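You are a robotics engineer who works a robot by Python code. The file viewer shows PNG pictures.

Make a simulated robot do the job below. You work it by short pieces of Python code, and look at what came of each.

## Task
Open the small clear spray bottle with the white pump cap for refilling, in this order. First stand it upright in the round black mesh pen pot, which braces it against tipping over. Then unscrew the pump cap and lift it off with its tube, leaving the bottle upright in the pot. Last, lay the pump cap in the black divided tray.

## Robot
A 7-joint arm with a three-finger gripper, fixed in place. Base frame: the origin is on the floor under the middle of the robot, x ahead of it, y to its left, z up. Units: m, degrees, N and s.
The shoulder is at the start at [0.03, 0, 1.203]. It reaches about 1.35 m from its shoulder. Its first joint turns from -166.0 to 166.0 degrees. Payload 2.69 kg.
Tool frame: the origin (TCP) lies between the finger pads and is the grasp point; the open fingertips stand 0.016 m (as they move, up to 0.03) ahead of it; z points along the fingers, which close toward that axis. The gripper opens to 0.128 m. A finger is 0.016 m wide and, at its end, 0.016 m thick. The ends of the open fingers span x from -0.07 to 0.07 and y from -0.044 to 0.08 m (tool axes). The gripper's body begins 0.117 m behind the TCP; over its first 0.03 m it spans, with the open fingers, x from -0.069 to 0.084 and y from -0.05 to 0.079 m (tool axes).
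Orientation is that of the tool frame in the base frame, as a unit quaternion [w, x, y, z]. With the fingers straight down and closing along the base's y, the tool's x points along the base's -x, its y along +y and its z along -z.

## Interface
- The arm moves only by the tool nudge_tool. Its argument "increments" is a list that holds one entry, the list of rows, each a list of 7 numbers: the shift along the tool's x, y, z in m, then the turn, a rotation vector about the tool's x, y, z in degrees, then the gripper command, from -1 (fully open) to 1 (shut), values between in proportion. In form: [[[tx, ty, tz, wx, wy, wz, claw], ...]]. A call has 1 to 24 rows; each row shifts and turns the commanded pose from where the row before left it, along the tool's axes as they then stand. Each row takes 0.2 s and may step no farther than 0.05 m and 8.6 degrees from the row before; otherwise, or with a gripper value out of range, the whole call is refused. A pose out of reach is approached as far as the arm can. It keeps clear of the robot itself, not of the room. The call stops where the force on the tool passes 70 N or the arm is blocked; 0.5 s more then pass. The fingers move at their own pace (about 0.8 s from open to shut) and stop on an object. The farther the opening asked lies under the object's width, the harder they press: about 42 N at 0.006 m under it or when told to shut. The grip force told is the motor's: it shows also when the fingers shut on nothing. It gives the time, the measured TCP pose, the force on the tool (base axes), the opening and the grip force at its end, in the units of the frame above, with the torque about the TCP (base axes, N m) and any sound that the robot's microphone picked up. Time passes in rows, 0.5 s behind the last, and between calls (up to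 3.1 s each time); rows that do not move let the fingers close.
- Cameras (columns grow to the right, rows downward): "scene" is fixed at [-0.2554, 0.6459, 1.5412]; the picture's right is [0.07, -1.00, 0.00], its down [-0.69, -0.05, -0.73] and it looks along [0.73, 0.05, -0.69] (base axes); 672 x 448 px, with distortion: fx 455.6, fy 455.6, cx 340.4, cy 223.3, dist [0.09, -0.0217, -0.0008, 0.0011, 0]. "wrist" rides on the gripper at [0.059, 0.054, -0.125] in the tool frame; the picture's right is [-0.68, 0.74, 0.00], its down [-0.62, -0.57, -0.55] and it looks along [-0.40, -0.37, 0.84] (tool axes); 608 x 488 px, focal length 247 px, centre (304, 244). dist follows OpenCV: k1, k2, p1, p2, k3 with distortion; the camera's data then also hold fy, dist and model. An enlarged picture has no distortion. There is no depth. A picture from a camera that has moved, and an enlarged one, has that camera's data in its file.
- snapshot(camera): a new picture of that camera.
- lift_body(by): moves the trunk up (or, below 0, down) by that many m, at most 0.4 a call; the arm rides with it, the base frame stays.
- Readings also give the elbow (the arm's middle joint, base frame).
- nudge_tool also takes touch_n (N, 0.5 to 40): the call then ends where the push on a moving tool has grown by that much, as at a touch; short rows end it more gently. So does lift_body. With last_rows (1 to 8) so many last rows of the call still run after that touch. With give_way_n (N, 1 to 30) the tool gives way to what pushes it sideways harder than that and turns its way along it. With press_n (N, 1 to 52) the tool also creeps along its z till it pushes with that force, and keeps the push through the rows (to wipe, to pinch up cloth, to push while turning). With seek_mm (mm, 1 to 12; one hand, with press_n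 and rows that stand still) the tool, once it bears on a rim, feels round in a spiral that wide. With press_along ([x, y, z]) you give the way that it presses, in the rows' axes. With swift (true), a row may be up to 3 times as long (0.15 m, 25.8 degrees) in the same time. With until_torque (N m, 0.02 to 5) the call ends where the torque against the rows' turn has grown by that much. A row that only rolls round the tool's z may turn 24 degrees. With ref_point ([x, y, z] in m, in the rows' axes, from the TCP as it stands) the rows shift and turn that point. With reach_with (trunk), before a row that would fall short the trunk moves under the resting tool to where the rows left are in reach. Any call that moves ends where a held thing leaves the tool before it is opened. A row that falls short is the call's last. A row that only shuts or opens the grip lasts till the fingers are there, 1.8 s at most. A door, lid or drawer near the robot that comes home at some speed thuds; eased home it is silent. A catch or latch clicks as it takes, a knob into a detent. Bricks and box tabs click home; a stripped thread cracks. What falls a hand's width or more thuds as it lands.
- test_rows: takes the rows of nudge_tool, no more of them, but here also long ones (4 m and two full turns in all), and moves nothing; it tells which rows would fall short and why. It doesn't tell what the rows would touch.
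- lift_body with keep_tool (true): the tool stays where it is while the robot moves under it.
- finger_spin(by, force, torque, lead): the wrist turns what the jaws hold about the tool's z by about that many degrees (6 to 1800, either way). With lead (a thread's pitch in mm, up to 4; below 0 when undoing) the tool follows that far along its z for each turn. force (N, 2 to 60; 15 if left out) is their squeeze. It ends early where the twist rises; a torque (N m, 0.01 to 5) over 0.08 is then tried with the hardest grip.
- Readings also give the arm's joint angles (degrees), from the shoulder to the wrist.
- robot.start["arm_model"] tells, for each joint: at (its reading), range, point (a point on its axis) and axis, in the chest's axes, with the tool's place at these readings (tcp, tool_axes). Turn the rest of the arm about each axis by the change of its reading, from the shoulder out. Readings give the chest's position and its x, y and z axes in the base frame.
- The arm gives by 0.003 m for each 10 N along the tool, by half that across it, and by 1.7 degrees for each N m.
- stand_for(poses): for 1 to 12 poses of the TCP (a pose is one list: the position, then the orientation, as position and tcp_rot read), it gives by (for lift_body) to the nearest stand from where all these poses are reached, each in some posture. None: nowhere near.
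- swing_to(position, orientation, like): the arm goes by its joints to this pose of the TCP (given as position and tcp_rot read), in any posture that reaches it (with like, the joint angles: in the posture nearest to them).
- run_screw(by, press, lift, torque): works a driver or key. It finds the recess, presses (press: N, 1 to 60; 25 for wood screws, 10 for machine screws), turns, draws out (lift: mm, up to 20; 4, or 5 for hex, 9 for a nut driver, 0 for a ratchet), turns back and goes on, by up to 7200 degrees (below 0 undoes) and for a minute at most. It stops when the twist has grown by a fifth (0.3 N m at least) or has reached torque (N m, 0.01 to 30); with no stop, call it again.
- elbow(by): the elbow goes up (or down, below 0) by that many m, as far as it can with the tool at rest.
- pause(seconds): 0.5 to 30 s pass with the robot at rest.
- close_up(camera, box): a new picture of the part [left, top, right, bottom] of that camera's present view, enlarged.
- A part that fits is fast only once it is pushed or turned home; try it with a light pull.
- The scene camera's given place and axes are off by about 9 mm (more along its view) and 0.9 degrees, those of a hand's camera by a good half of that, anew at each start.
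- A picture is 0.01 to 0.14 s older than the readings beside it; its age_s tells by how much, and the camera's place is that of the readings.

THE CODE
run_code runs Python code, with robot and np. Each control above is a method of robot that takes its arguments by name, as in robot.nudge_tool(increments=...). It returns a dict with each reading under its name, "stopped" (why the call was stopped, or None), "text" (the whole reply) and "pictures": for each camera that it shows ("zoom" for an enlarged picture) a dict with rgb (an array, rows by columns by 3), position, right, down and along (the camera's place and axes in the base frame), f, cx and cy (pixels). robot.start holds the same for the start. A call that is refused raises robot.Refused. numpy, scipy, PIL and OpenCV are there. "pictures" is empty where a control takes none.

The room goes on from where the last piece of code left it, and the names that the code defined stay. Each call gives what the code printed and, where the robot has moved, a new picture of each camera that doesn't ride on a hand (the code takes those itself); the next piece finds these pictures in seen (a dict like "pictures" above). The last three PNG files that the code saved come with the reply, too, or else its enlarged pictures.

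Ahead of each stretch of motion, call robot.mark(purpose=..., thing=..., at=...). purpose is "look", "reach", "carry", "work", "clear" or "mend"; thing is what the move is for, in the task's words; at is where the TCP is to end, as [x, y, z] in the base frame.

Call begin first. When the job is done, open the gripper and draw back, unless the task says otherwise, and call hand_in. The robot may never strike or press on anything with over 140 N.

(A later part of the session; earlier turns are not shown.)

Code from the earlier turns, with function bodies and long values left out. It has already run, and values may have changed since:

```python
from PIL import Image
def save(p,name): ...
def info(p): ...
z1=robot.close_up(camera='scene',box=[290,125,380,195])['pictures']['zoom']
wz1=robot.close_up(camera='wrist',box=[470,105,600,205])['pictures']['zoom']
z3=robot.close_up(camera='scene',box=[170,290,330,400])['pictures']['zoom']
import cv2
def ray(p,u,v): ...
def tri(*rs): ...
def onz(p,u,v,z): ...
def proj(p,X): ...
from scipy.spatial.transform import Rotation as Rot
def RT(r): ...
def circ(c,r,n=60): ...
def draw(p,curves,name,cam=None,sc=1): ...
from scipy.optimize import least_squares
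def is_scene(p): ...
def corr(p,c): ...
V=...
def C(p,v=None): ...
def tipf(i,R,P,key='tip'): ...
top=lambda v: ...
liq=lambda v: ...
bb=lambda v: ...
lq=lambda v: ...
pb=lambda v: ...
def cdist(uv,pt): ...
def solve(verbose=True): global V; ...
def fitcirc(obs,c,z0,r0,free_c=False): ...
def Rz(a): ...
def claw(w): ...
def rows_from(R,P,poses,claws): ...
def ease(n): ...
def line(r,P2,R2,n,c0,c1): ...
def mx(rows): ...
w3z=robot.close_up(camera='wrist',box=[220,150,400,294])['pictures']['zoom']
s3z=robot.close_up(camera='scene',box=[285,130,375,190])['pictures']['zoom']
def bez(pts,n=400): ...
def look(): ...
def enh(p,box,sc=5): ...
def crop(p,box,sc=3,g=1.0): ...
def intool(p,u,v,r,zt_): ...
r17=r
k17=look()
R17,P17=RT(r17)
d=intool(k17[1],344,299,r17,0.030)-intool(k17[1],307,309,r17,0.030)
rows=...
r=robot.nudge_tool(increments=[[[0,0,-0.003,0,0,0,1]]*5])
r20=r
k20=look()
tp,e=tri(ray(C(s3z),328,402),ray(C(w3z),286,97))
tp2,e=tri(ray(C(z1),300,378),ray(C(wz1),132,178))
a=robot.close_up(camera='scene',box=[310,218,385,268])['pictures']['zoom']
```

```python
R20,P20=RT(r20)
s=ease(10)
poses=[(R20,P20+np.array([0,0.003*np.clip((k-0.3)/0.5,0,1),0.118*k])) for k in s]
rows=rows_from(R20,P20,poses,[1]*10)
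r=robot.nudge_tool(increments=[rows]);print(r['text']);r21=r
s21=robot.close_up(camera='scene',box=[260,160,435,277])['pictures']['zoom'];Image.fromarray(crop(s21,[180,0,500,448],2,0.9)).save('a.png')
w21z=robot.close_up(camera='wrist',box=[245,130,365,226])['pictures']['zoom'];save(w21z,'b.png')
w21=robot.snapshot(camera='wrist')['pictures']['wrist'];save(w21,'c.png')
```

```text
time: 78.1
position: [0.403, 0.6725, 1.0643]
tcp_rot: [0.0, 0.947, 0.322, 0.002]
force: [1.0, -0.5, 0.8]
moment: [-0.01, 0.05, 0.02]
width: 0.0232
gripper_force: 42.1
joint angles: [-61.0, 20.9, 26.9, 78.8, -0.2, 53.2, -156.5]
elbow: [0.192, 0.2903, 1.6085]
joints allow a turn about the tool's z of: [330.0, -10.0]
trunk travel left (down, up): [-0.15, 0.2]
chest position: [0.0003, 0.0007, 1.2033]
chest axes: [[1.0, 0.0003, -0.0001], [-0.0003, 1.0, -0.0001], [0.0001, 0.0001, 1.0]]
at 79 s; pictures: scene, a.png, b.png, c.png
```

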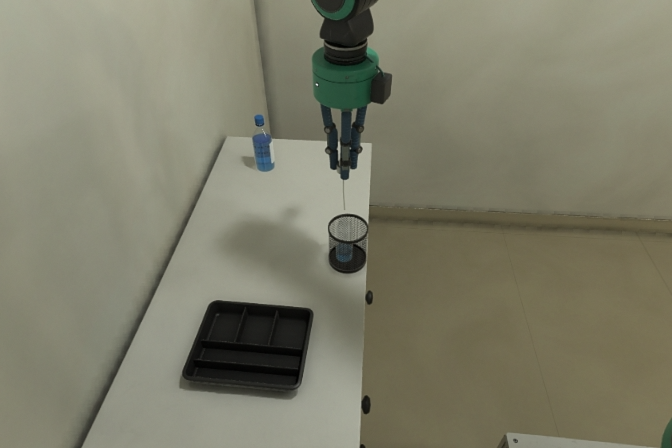

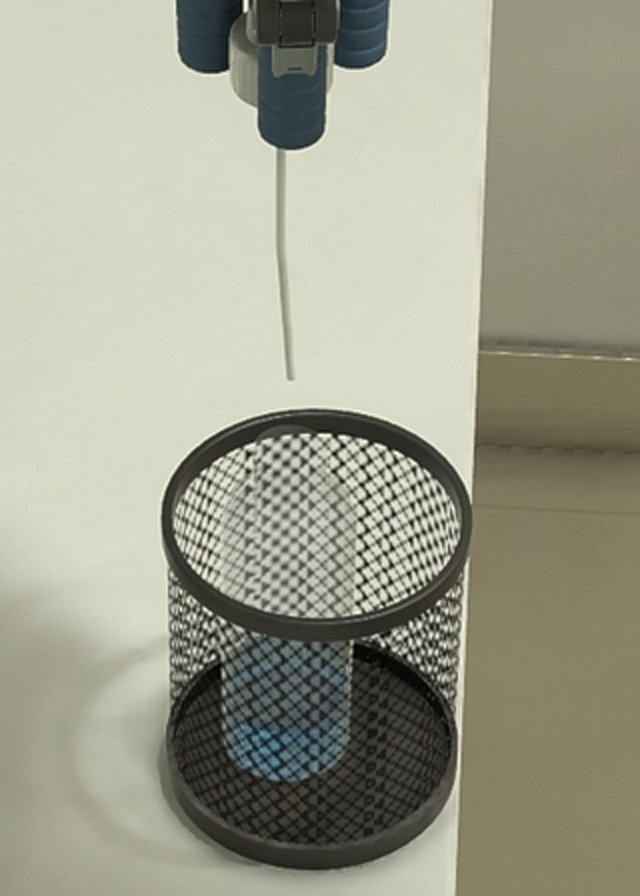

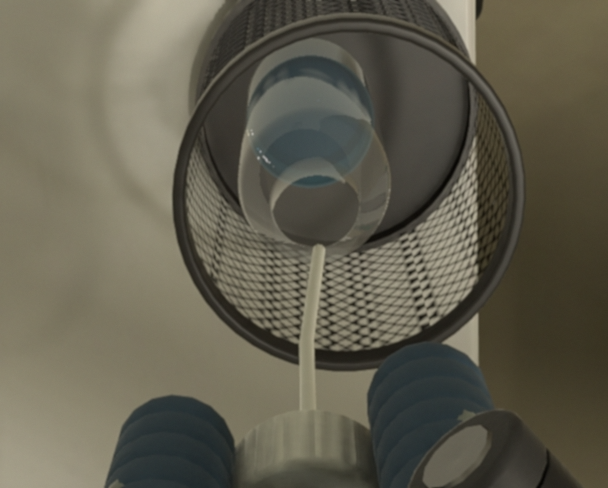

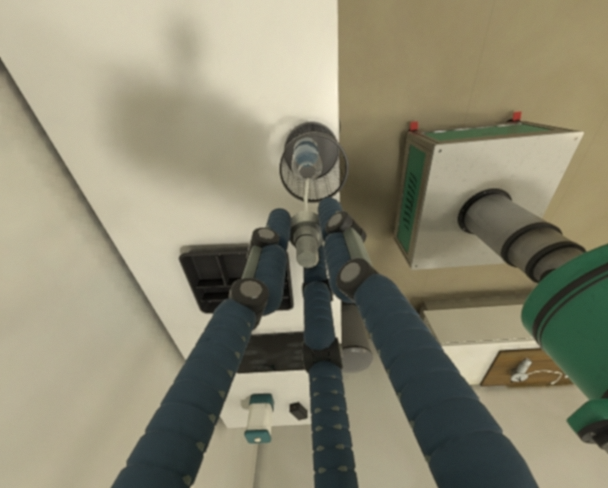

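```python
R21,P21=RT(r21)
tp,e=tri(ray(C(s21),180+291/2,379/2),ray(C(w21z),319,249));tip_t=R21.T@(tp-P21);print(tp,e,tip_t)
wt=robot.close_up(camera='wrist',box=[172,230,297,330])['pictures']['zoom']
im=np.clip((wt['rgb']/255.)**0.6*420,0,255).astype(np.uint8);Image.fromarray(im).resize((1216,976),Image.BICUBIC).save('a.png')
for z in (0.82,0.826):
    print(z)
    for n,(u,v) in dict(s1=(315,74),s2=(445,86),d1L=(138,202),d1R=(544,241),d2L=(108,280),d2R=(529,321),nearInL=(90,349),nearInR=(520,391)).items():
        X=onz(C(z3),u,v,z);print(' ',n,X,proj(C(wt),X)*2)
```

```text
[0.4045 0.6708 0.9362] [np.float64(0.000809891005543454), np.float64(0.000809891005543584)] [-0.0003  0.0021  0.1281]
0.82
  s1 [0.2397 0.8464 0.82  ] [[445.833  234.3419]]
  s2 [0.2378 0.7851 0.82  ] [[770.7669 219.335 ]]
  d1L [0.1667 0.9083 0.82  ] [[246.8712 543.0458]]
  d1R [0.1617 0.7287 0.82  ] [[1120.5331  504.2426]]
  d2L [0.1288 0.91   0.82  ] [[296.1166 674.4766]]
  d2R [0.1241 0.7298 0.82  ] [[1136.5393  637.3161]]
  nearInL [0.0975 0.9079 0.82  ] [[349.1978 773.9964]]
  nearInR [0.0932 0.7291 0.82  ] [[1156.2428  737.9274]]
0.826
  s1 [0.2355 0.8446 0.826 ] [[452.131  270.6971]]
  s2 [0.2337 0.7839 0.826 ] [[776.3832 255.8498]]
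  d1L [0.1631 0.906  0.826 ] [[253.0151 575.6396]]
  d1R [0.1582 0.7279 0.826 ] [[1124.9985  537.2336]]
  d2L [0.1255 0.9077 0.826 ] [[301.9168 705.4929]]
  d2R [0.1208 0.729  0.826 ] [[1140.792  668.707]]
  nearInL [0.0945 0.9056 0.826 ] [[354.714  803.8309]]
  nearInR [0.0903 0.7283 0.826 ] [[1160.3222  768.1221]]
at 81 s; pictures: a.png
```

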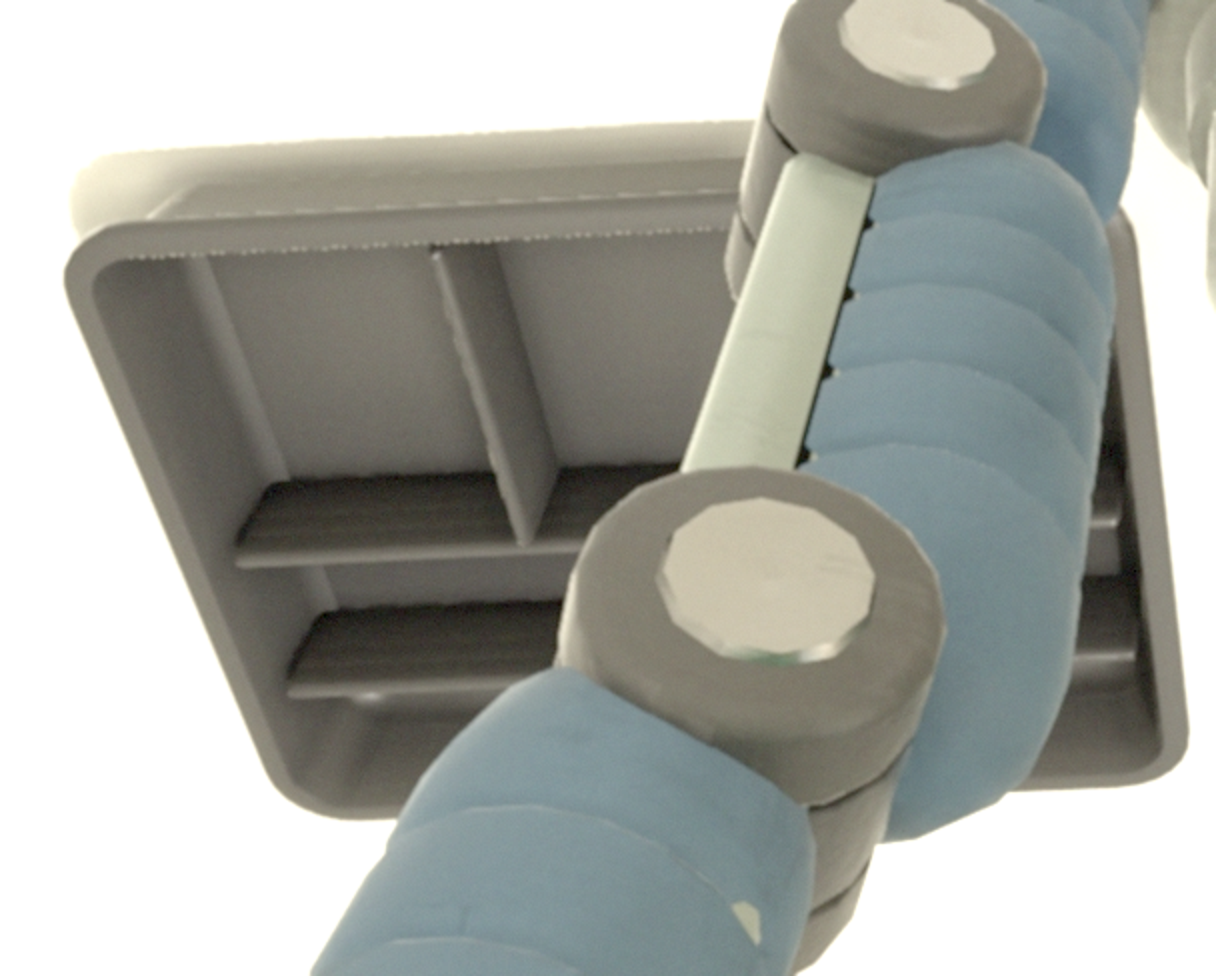

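```python
D={n:tri(ray(C(z3),*a),ray(C(wt),b[0]/2,b[1]/2))[0] for n,a,b in [('d1L',(137,204),(238,562)),('d1R',(545,243),(1118,522)),('d2L',(107,282),(289,691)),('d2R',(530,323),(1134,654))]};print(D)
cl=(D['d1L']+D['d2L'])/2;cr=(D['d1R']+D['d2R'])/2;ax=(cl-cr);ax[2]=0;ax/=np.linalg.norm(ax);azT=np.degrees(np.arctan2(ax[1],ax[0]));print(cl,cr,azT)
def ori(az,tilt,roll=0):
    # tool z leans outward along az by tilt from straight down; the finger at tool azimuth -30 on top
    base=np.array([[1.,0,0],[0,-1,0],[0,0,-1]])@Rz(30)
    return Rz(az)@Rot.from_euler('y',-tilt,degrees=True).as_matrix()@base@Rz(roll)
RF=ori(azT,65)
Cb=cr+ax*(0.792-cr[1]);Cb[2]=0.8455
PF=Cb-RF[:,2]*0.030;print(PF,PF+RF@tip_t)
azf=lambda p:np.degrees(np.arctan2(p[1],p[0]-0.03))
roll0=Rot.from_matrix(ori(azf(P21),0).T@R21).as_rotvec(degrees=True);print(roll0)
PP=PF+[0,0,0.035]
f,L=bez([P21,[0.33,0.70,1.066],[0.18,0.76,1.03],[PP[0],PP[1],0.97],PP])
s=ease(18);poses=[]
for k in s:
    p=f(k);t=np.clip((k-0.05)/0.85,0,1);y=np.clip((k-0.75)/0.25,0,1)
    poses.append((ori(azf(p)*(1-y)+azT*y,65*t,roll0[2]*(1-k)),p))
rows=rows_from(R21,P21,poses,[1]*18);print(L,mx(rows))
print(np.array([p+R@tip_t for R,p in poses]))
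print(robot.test_rows(increments=[rows])['text'])
# own IK along the path
am=robot.start['arm_model']
def fk(q):
    R=np.eye(3);t=np.zeros(3)
    for i in range(7):
        Ri=Rot.from_rotvec(np.array(am['axis'][i])*np.radians(q[i]-am['at'][i])).as_matrix();pi=np.array(am['point'][i])
        t=t+R@(pi-Ri@pi);R=R@Ri
    return R@np.array(am['tool_axes']).T,t+R@np.array(am['tcp'])+[0,0,1.2032]
q=np.array(r21['joint angles'])
for R,p in poses:
    q0=q.copy()
    def res(q):
        Rq,Pq=fk(q);return np.r_[(Pq-p)*1000,Rot.from_matrix(Rq.T@R).as_rotvec(degrees=True)*5,(q-q0)*0.02]
    q=least_squares(res,q0).x;print(np.round(q))
```

```text
{'d1L': array([0.1645, 0.9086, 0.8228]), 'd1R': array([0.1594, 0.7286, 0.8226]), 'd2L': array([0.1268, 0.9102, 0.8226]), 'd2R': array([0.1219, 0.7298, 0.8226])}
[0.1457 0.9094 0.8227] [0.1406 0.7292 0.8226] 88.39994626521609
[0.1416 0.7648 0.8582] [0.1465 0.8803 0.8028]
[-0.0612  0.2209 -6.573 ]
0.3729050056963361 (np.float64(0.025827621344371672), np.float64(5.49603630295702))
[[0.3928 0.6749 0.9363]
 [0.3805 0.6838 0.936 ]
 [0.3674 0.6975 0.9355]
 [0.3522 0.7132 0.9349]
 [0.3351 0.7304 0.9341]
 [0.3163 0.7488 0.9331]
 [0.296  0.7679 0.9319]
 [0.2746 0.7872 0.9304]
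 [0.2524 0.8061 0.9284]
 [0.2301 0.8239 0.9254]
 [0.2085 0.84   0.9209]
 [0.1895 0.8535 0.9135]
 [0.1746 0.8641 0.903 ]
 [0.1631 0.8721 0.891 ]
 [0.156  0.8778 0.8795]
 [0.1514 0.8799 0.8649]
 [0.1484 0.8802 0.8499]
 [0.1465 0.8803 0.8378]]
every row is in reach
[ -62.   21.   27.   79.   -0.   53. -156.]
[ -63.   20.   28.   80.   -0.   51. -156.]
[ -64.   17.   29.   82.   -0.   46. -156.]
[ -66.   15.   30.   85.   -0.   40. -155.]
[ -67.   13.   32.   87.   -0.   34. -155.]
[ -69.   10.   34.   90.   -0.   27. -155.]
[ -71.    8.   36.   92.    0.   20. -154.]
[ -73.    7.   38.   94.    0.   12. -154.]
[ -75.    6.   40.   96.    0.    4. -153.]
[ -76.    5.   43.   97.   -0.   -4. -153.]
[ -78.    5.   46.   98.   -0.  -13. -152.]
[ -80.    5.   49.   98.   -0.  -22. -152.]
[ -80.    7.   52.   97.   -1.  -30. -151.]
[ -80.    9.   54.   96.   -4.  -38. -149.]
[ -80.   11.   57.   94.   -7.  -46. -149.]
[ -79.   13.   58.   93.   -9.  -49. -148.]
[ -79.   15.   59.   92.  -10.  -50. -147.]
[ -78.   16.   59.   91.  -12.  -51. -147.]
at 83 s; pictures: scene
```

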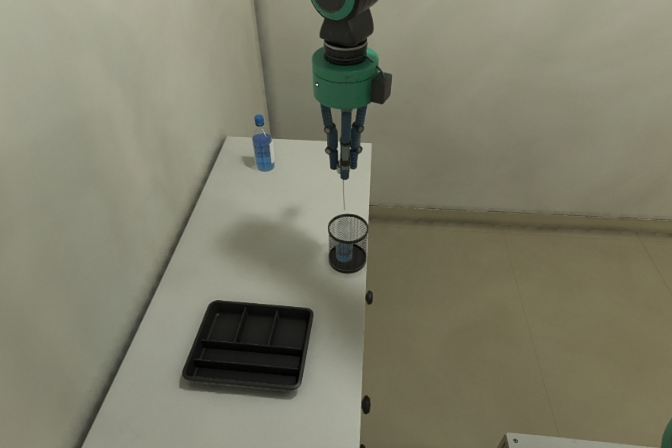

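```python
robot.mark(purpose='carry',thing='pump cap',at=list(map(float,PF)))
r=robot.nudge_tool(increments=[rows]);print(r['text']);r22=r
def bright(p,name,sc=1.5):
    im=np.clip((p['rgb']/255.)**0.6*290,0,255).astype(np.uint8);Image.fromarray(cv2.resize(im,None,fx=sc,fy=sc,interpolation=cv2.INTER_CUBIC)).save(name)
def look2():
    a=robot.close_up(camera='scene',box=[170,280,350,400])['pictures']['zoom'];bright(a,'a.png')
    b=robot.close_up(camera='wrist',box=[190,110,410,286])['pictures']['zoom'];bright(b,'b.png')
    return a,b
k22=look2()
```

```text
time: 87.8
position: [0.1393, 0.7631, 0.894]
tcp_rot: [-0.462, 0.735, 0.413, 0.273]
force: [-0.9, 1.3, 0.2]
moment: [-0.01, 0.02, 0.01]
width: 0.0232
gripper_force: 41.7
joint angles: [-78.4, 12.3, 64.9, 87.0, -12.3, -49.4, -146.2]
elbow: [0.096, 0.3298, 1.4901]
joints allow a turn about the tool's z of: [320.0, -30.0]
trunk travel left (down, up): [-0.15, 0.2]
chest position: [0.0003, 0.0007, 1.2032]
chest axes: [[1.0, 0.0003, -0.0001], [-0.0003, 1.0, -0.0001], [0.0001, 0.0001, 1.0]]
at 88 s; pictures: scene, a.png, b.png
```

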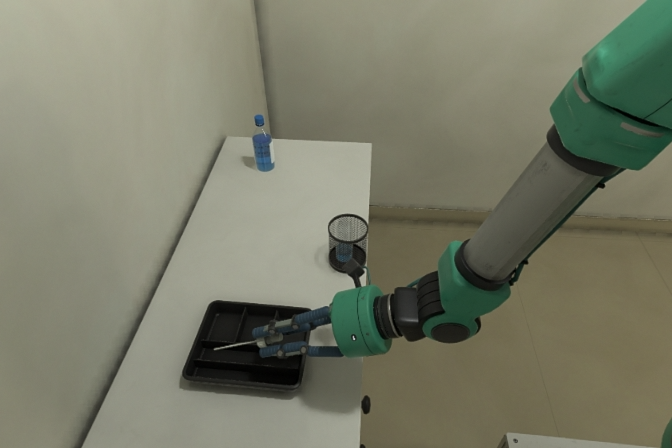

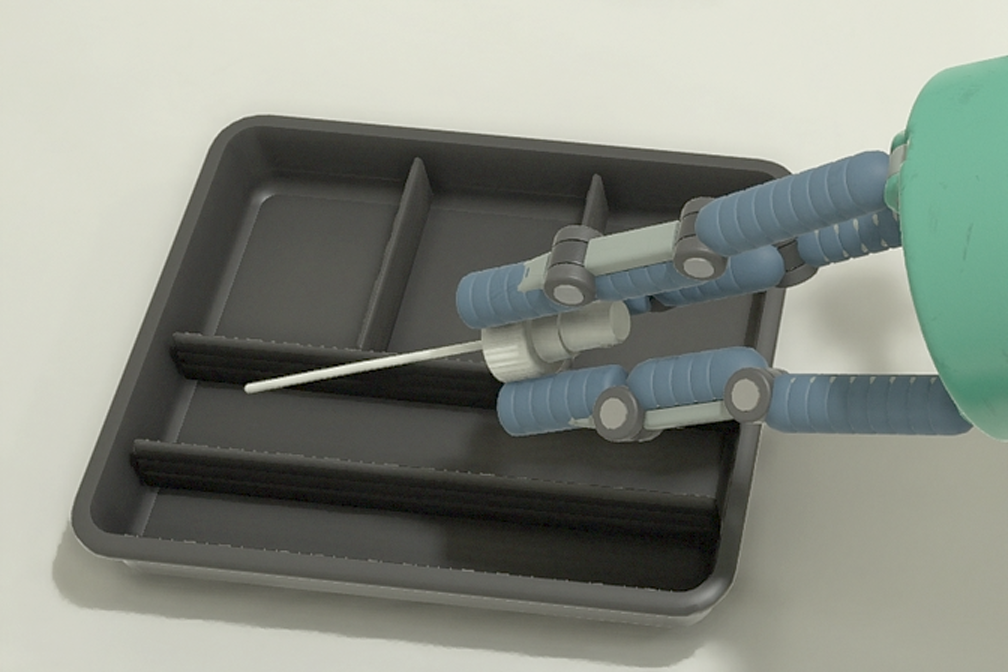

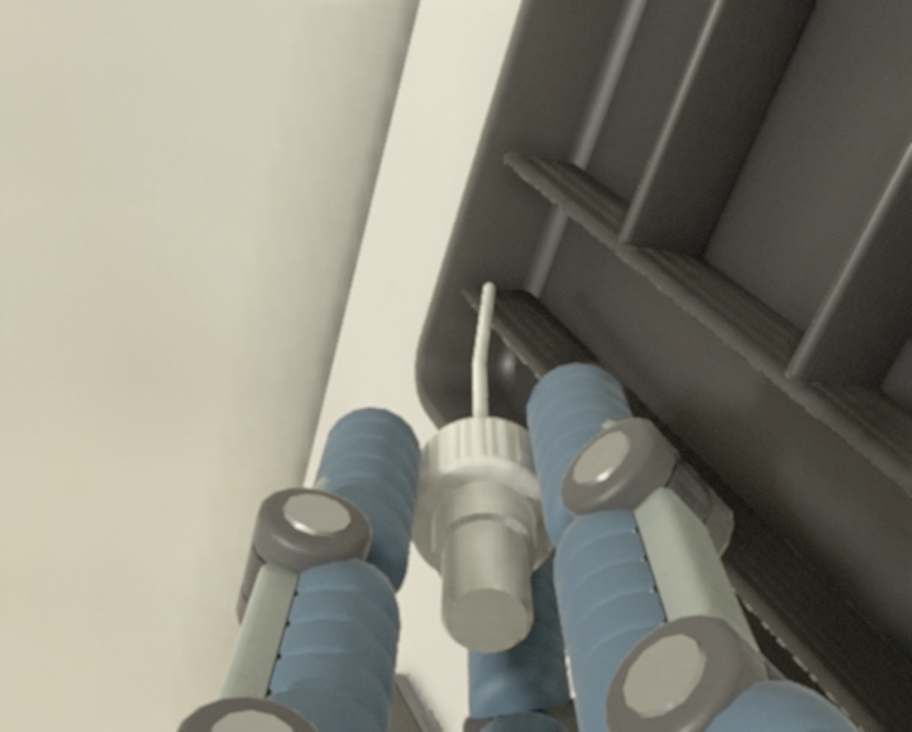

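```python
def t2(a,b):return tri(ray(C(k22[0]),a[0]/1.5,a[1]/1.5),ray(C(k22[1]),b[0]/1.5,b[1]/1.5))
for n,a,b in [('tip',(247,388),(488,287)),('head',(618,322),(487,619)),('d1L',(173,336),(505,158)),('d2L',(133,443),(463,292)),('s1',(362,348),(622,241))]:print(n,t2(a,b))
R22,P22=RT(r22);print(P22+R22@tip_t,P22+R22@[0,0,-0.0085],Rot.from_matrix(R22.T@RF).as_rotvec(degrees=True))
```

```text
tip (array([0.1427, 0.8771, 0.8369]), [np.float64(0.0031860049821338028), np.float64(0.0031860049821337473)])
head (array([0.1376, 0.7569, 0.8956]), [np.float64(0.0027457230827326526), np.float64(0.002745723082732638)])
d1L (array([0.1667, 0.9097, 0.8239]), [np.float64(0.0031459822026118395), np.float64(0.0031459822026117215)])
d2L (array([0.1287, 0.9111, 0.8235]), [np.float64(0.0028371293373372066), np.float64(0.0028371293373372956)])
s1 (array([0.1671, 0.8495, 0.824 ]), [np.float64(0.0034231953226470757), np.float64(0.0034231953226469746)])
[0.1435 0.8786 0.8386] [0.1391 0.7554 0.8976] [-0.2537  0.1997  0.0602]
at 88 s; pictures: none, as the robot has not moved
```

```python
dl=np.array([[0.002,0.001,-0.007],[0.004,0.002,-0.016],[0.0047,0.002,-0.024],[0.0047,0.002,-0.030],[0.0047,0.002,-0.0345]])
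rows=rows_from(R22,P22,[(R22,P22+d) for d in dl],[1]*5)
r=robot.nudge_tool(increments=[rows],touch_n=2.5);print(r['text']);r23=r
k23=look2()
```

```text
time: 92.2
position: [0.1437, 0.7654, 0.8594]
tcp_rot: [-0.463, 0.734, 0.413, 0.275]
force: [-0.1, -0.7, 1.5]
moment: [0.11, 0.01, 0.0]
width: 0.0232
gripper_force: 41.5
joint angles: [-78.0, 16.2, 66.0, 83.9, -12.4, -51.5, -146.7]
elbow: [0.1043, 0.3512, 1.4598]
joints allow a turn about the tool's z of: [320.0, -20.0]
trunk travel left (down, up): [-0.15, 0.2]
chest position: [0.0002, 0.0006, 1.2032]
chest axes: [[1.0, 0.0003, 0.0], [-0.0003, 1.0, -0.0001], [0.0, 0.0001, 1.0]]
at 93 s; pictures: scene, a.png, b.png
```

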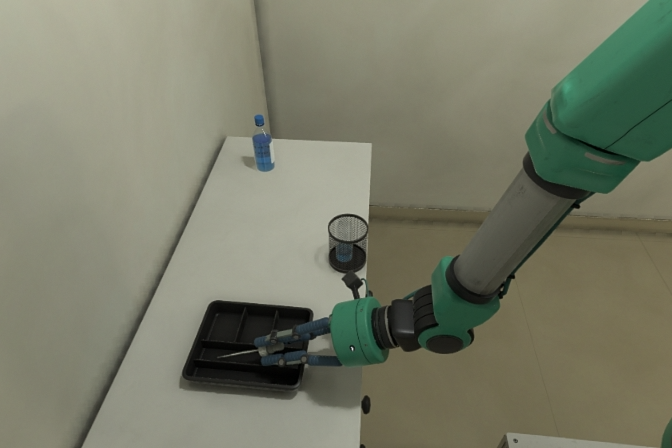

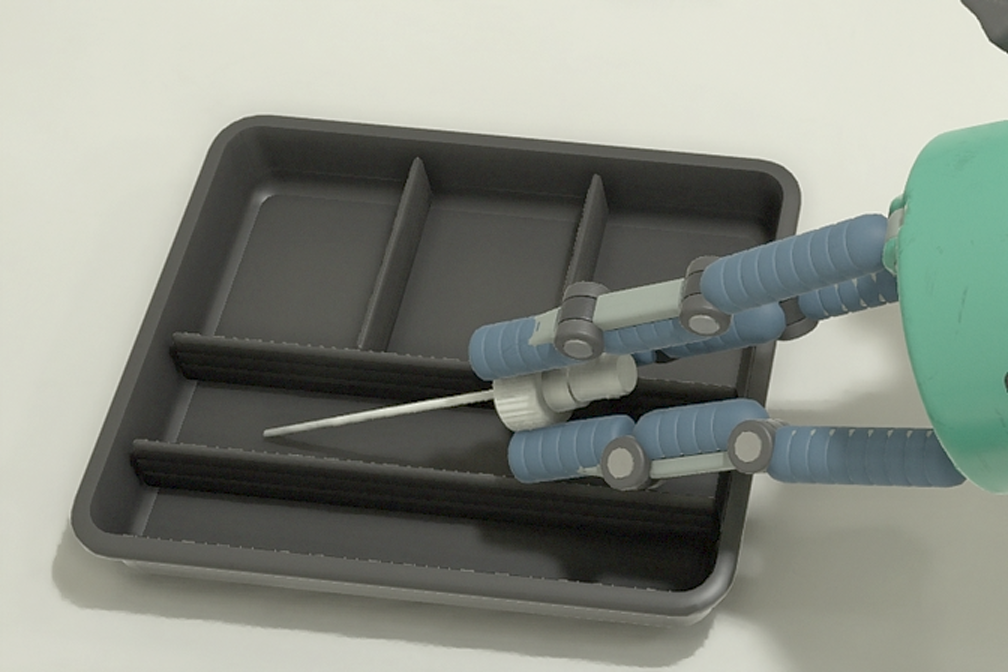

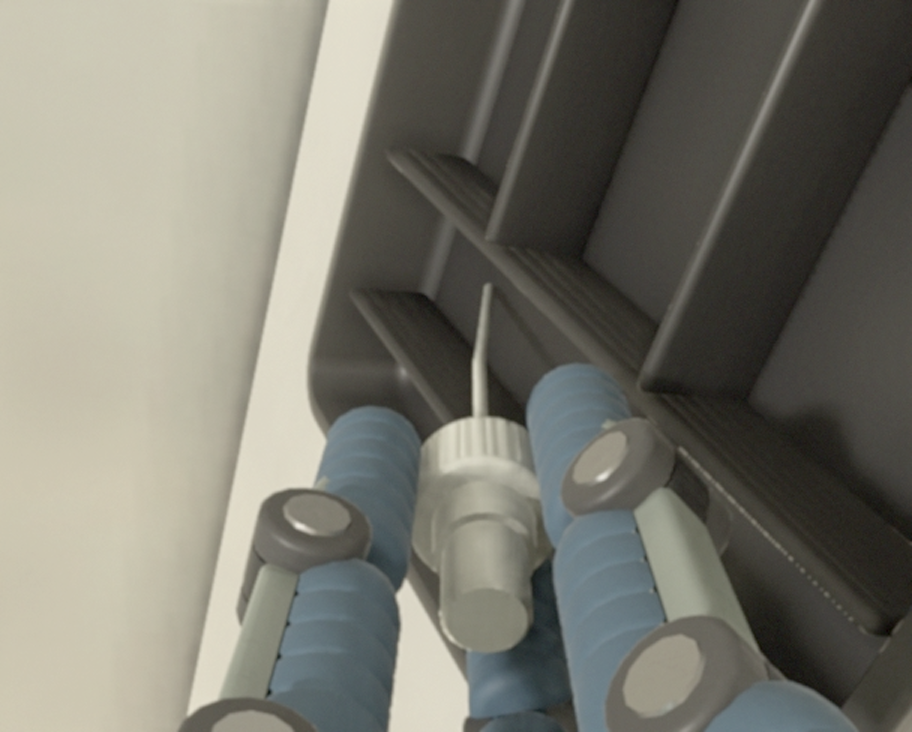

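```python
robot.mark(purpose='clear',thing='pump cap',at=r23['position'])
rows=[[0,0,0,0,0,0,claw(w)] for w in (0.0265,0.030,0.0335,0.037,0.037)]
r=robot.nudge_tool(increments=[rows]);print(r['text']);r24=r
k24=look2()
```

```text
time: 94.1
position: [0.1438, 0.7658, 0.8591]
tcp_rot: [-0.463, 0.734, 0.413, 0.275]
force: [-0.1, -0.2, 0.1]
mean force: [0.04, 0.02, 0.05]
moment: [0.03, -0.02, 0.01]
width: 0.0372
gripper_force: 0.1
joint angles: [-78.0, 16.3, 66.0, 83.9, -12.4, -51.5, -146.7]
elbow: [0.1037, 0.3492, 1.4587]
joints allow a turn about the tool's z of: [320.0, -20.0]
trunk travel left (down, up): [-0.15, 0.2]
chest position: [0.0002, 0.0007, 1.2032]
chest axes: [[1.0, 0.0003, 0.0], [-0.0003, 1.0, -0.0001], [0.0, 0.0001, 1.0]]
at 94 s; pictures: scene, a.png, b.png
```

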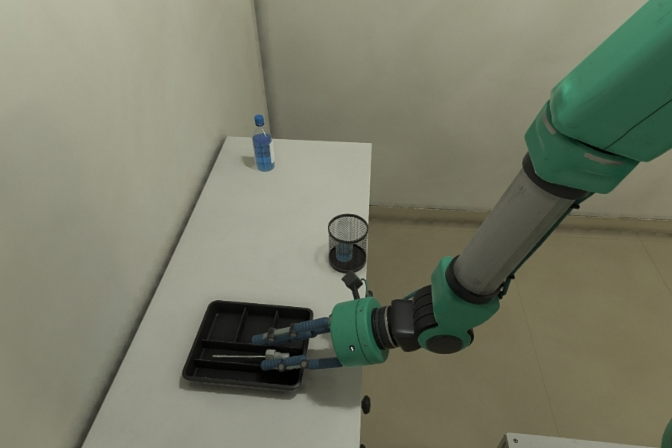

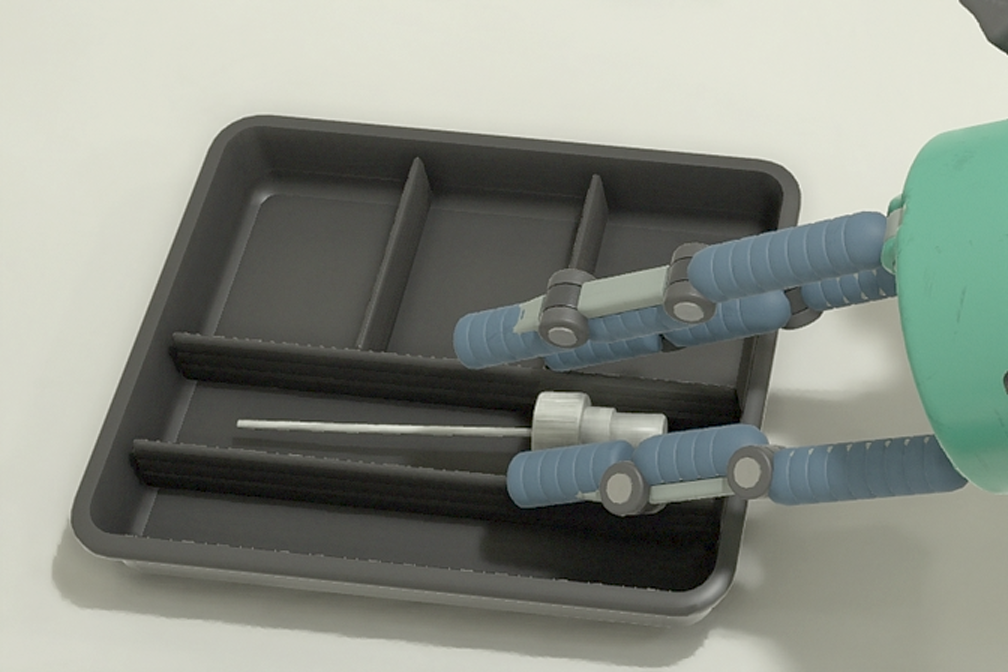

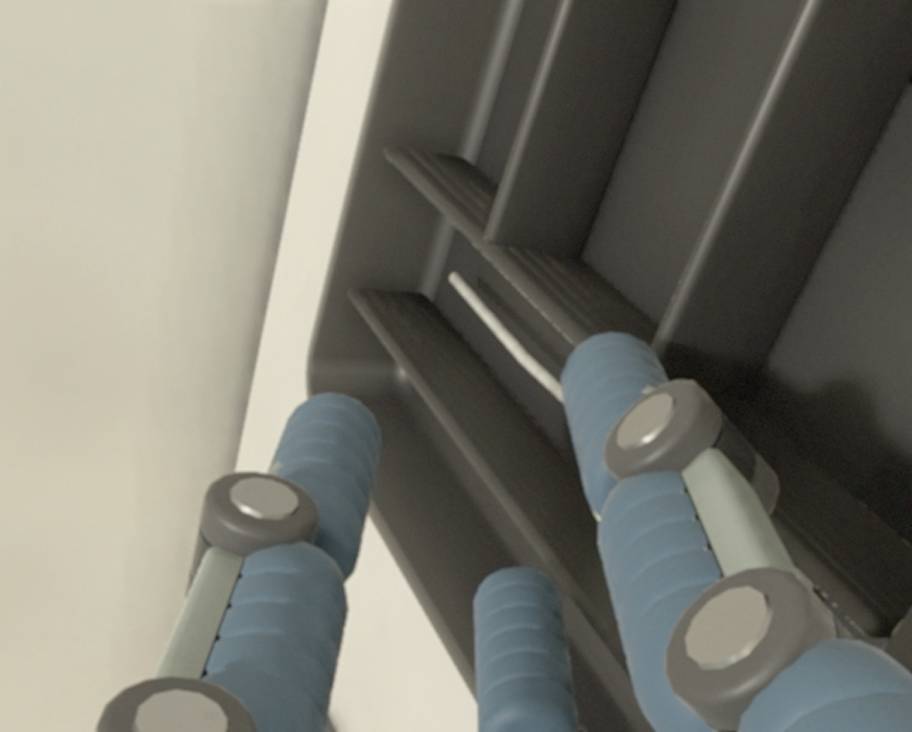

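```python
R24,P24=RT(r24);T=P24+[-0.005,-0.07,0.16]
s=ease(7)
rows=rows_from(R24,P24,[(R24,P24+(T-P24)*k) for k in s],[claw(w) for w in (0.037,0.037,0.05,0.07,0.095,0.12,0.128)])
t=robot.test_rows(increments=[rows])['text'];print(t)
if t.startswith('every row'):
    robot.mark(purpose='clear',thing='pump cap',at=list(map(float,T)))
    r=robot.nudge_tool(increments=[rows]);print(r['text'])
a=robot.close_up(camera='scene',box=[170,290,330,400])['pictures']['zoom'];bright(a,'a.png')
b=robot.close_up(camera='scene',box=[295,205,400,280])['pictures']['zoom'];bright(b,'b.png')
save(robot.snapshot(camera='wrist')['pictures']['wrist'],'c.png')
```

```text
every row is in reach
time: 96.0
position: [0.1401, 0.6977, 1.0204]
tcp_rot: [-0.461, 0.737, 0.411, 0.274]
force: [-0.3, -0.6, 0.8]
moment: [-0.01, 0.02, -0.04]
width: 0.1282
gripper_force: 0.1
joint angles: [-76.9, -5.6, 61.3, 102.8, -14.9, -43.9, -144.0]
elbow: [0.08, 0.2221, 1.5964]
joints allow a turn about the tool's z of: [310.0, -30.0]
trunk travel left (down, up): [-0.15, 0.2]
chest position: [0.0002, 0.0006, 1.2032]
chest axes: [[1.0, 0.0003, 0.0], [-0.0003, 1.0, -0.0001], [0.0, 0.0001, 1.0]]
at 96 s; pictures: scene, a.png, b.png, c.png
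```

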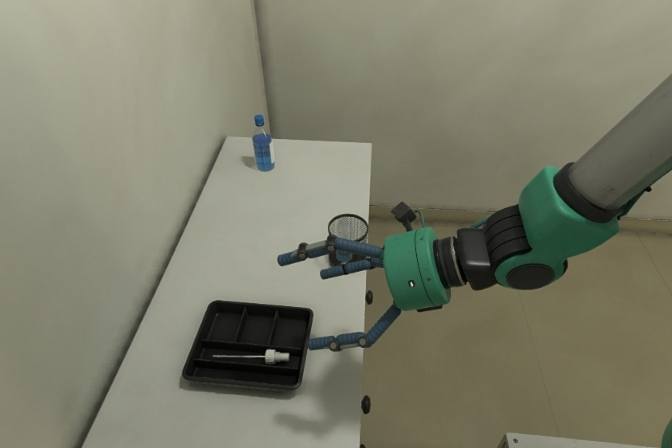

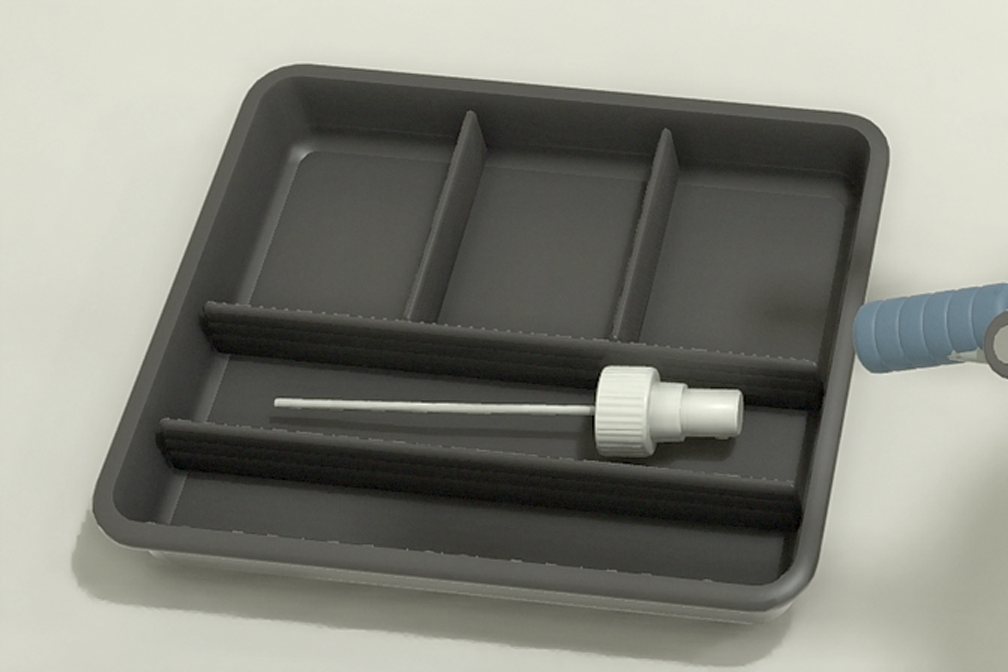

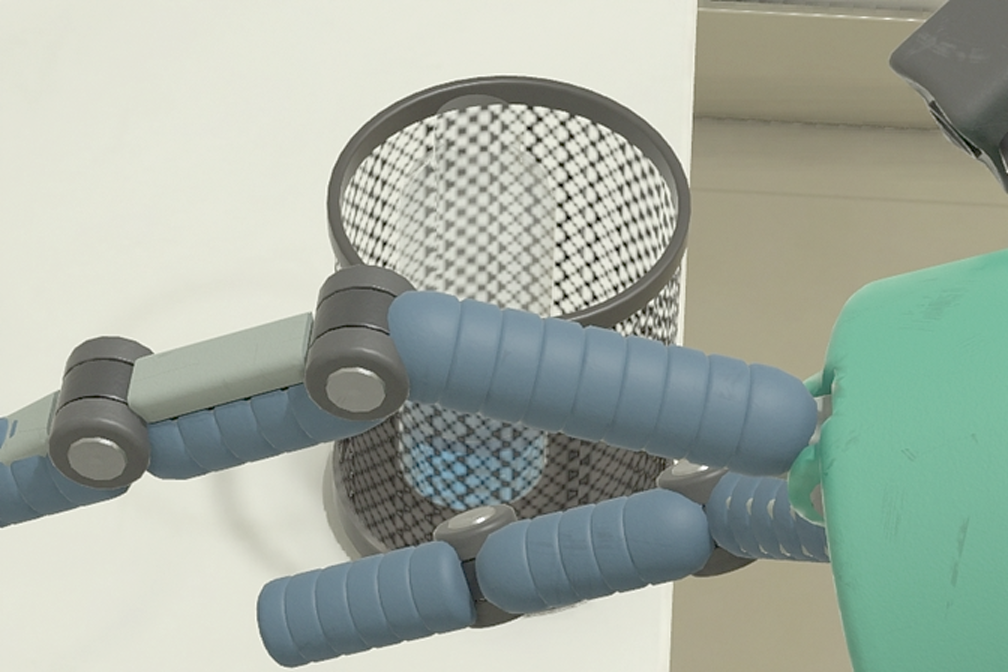

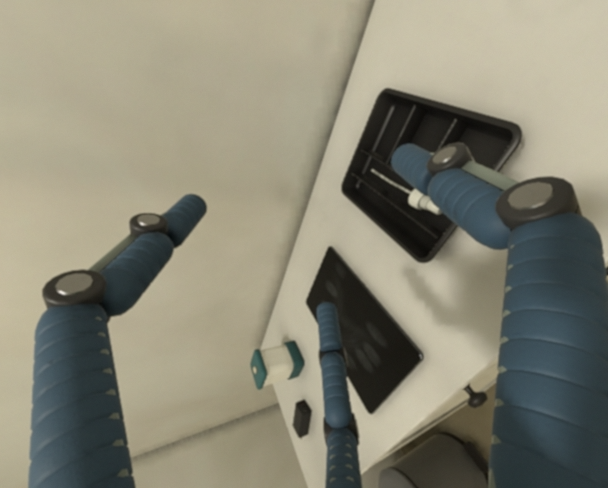

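Request:
hand_in()

```text
Handed in.
```

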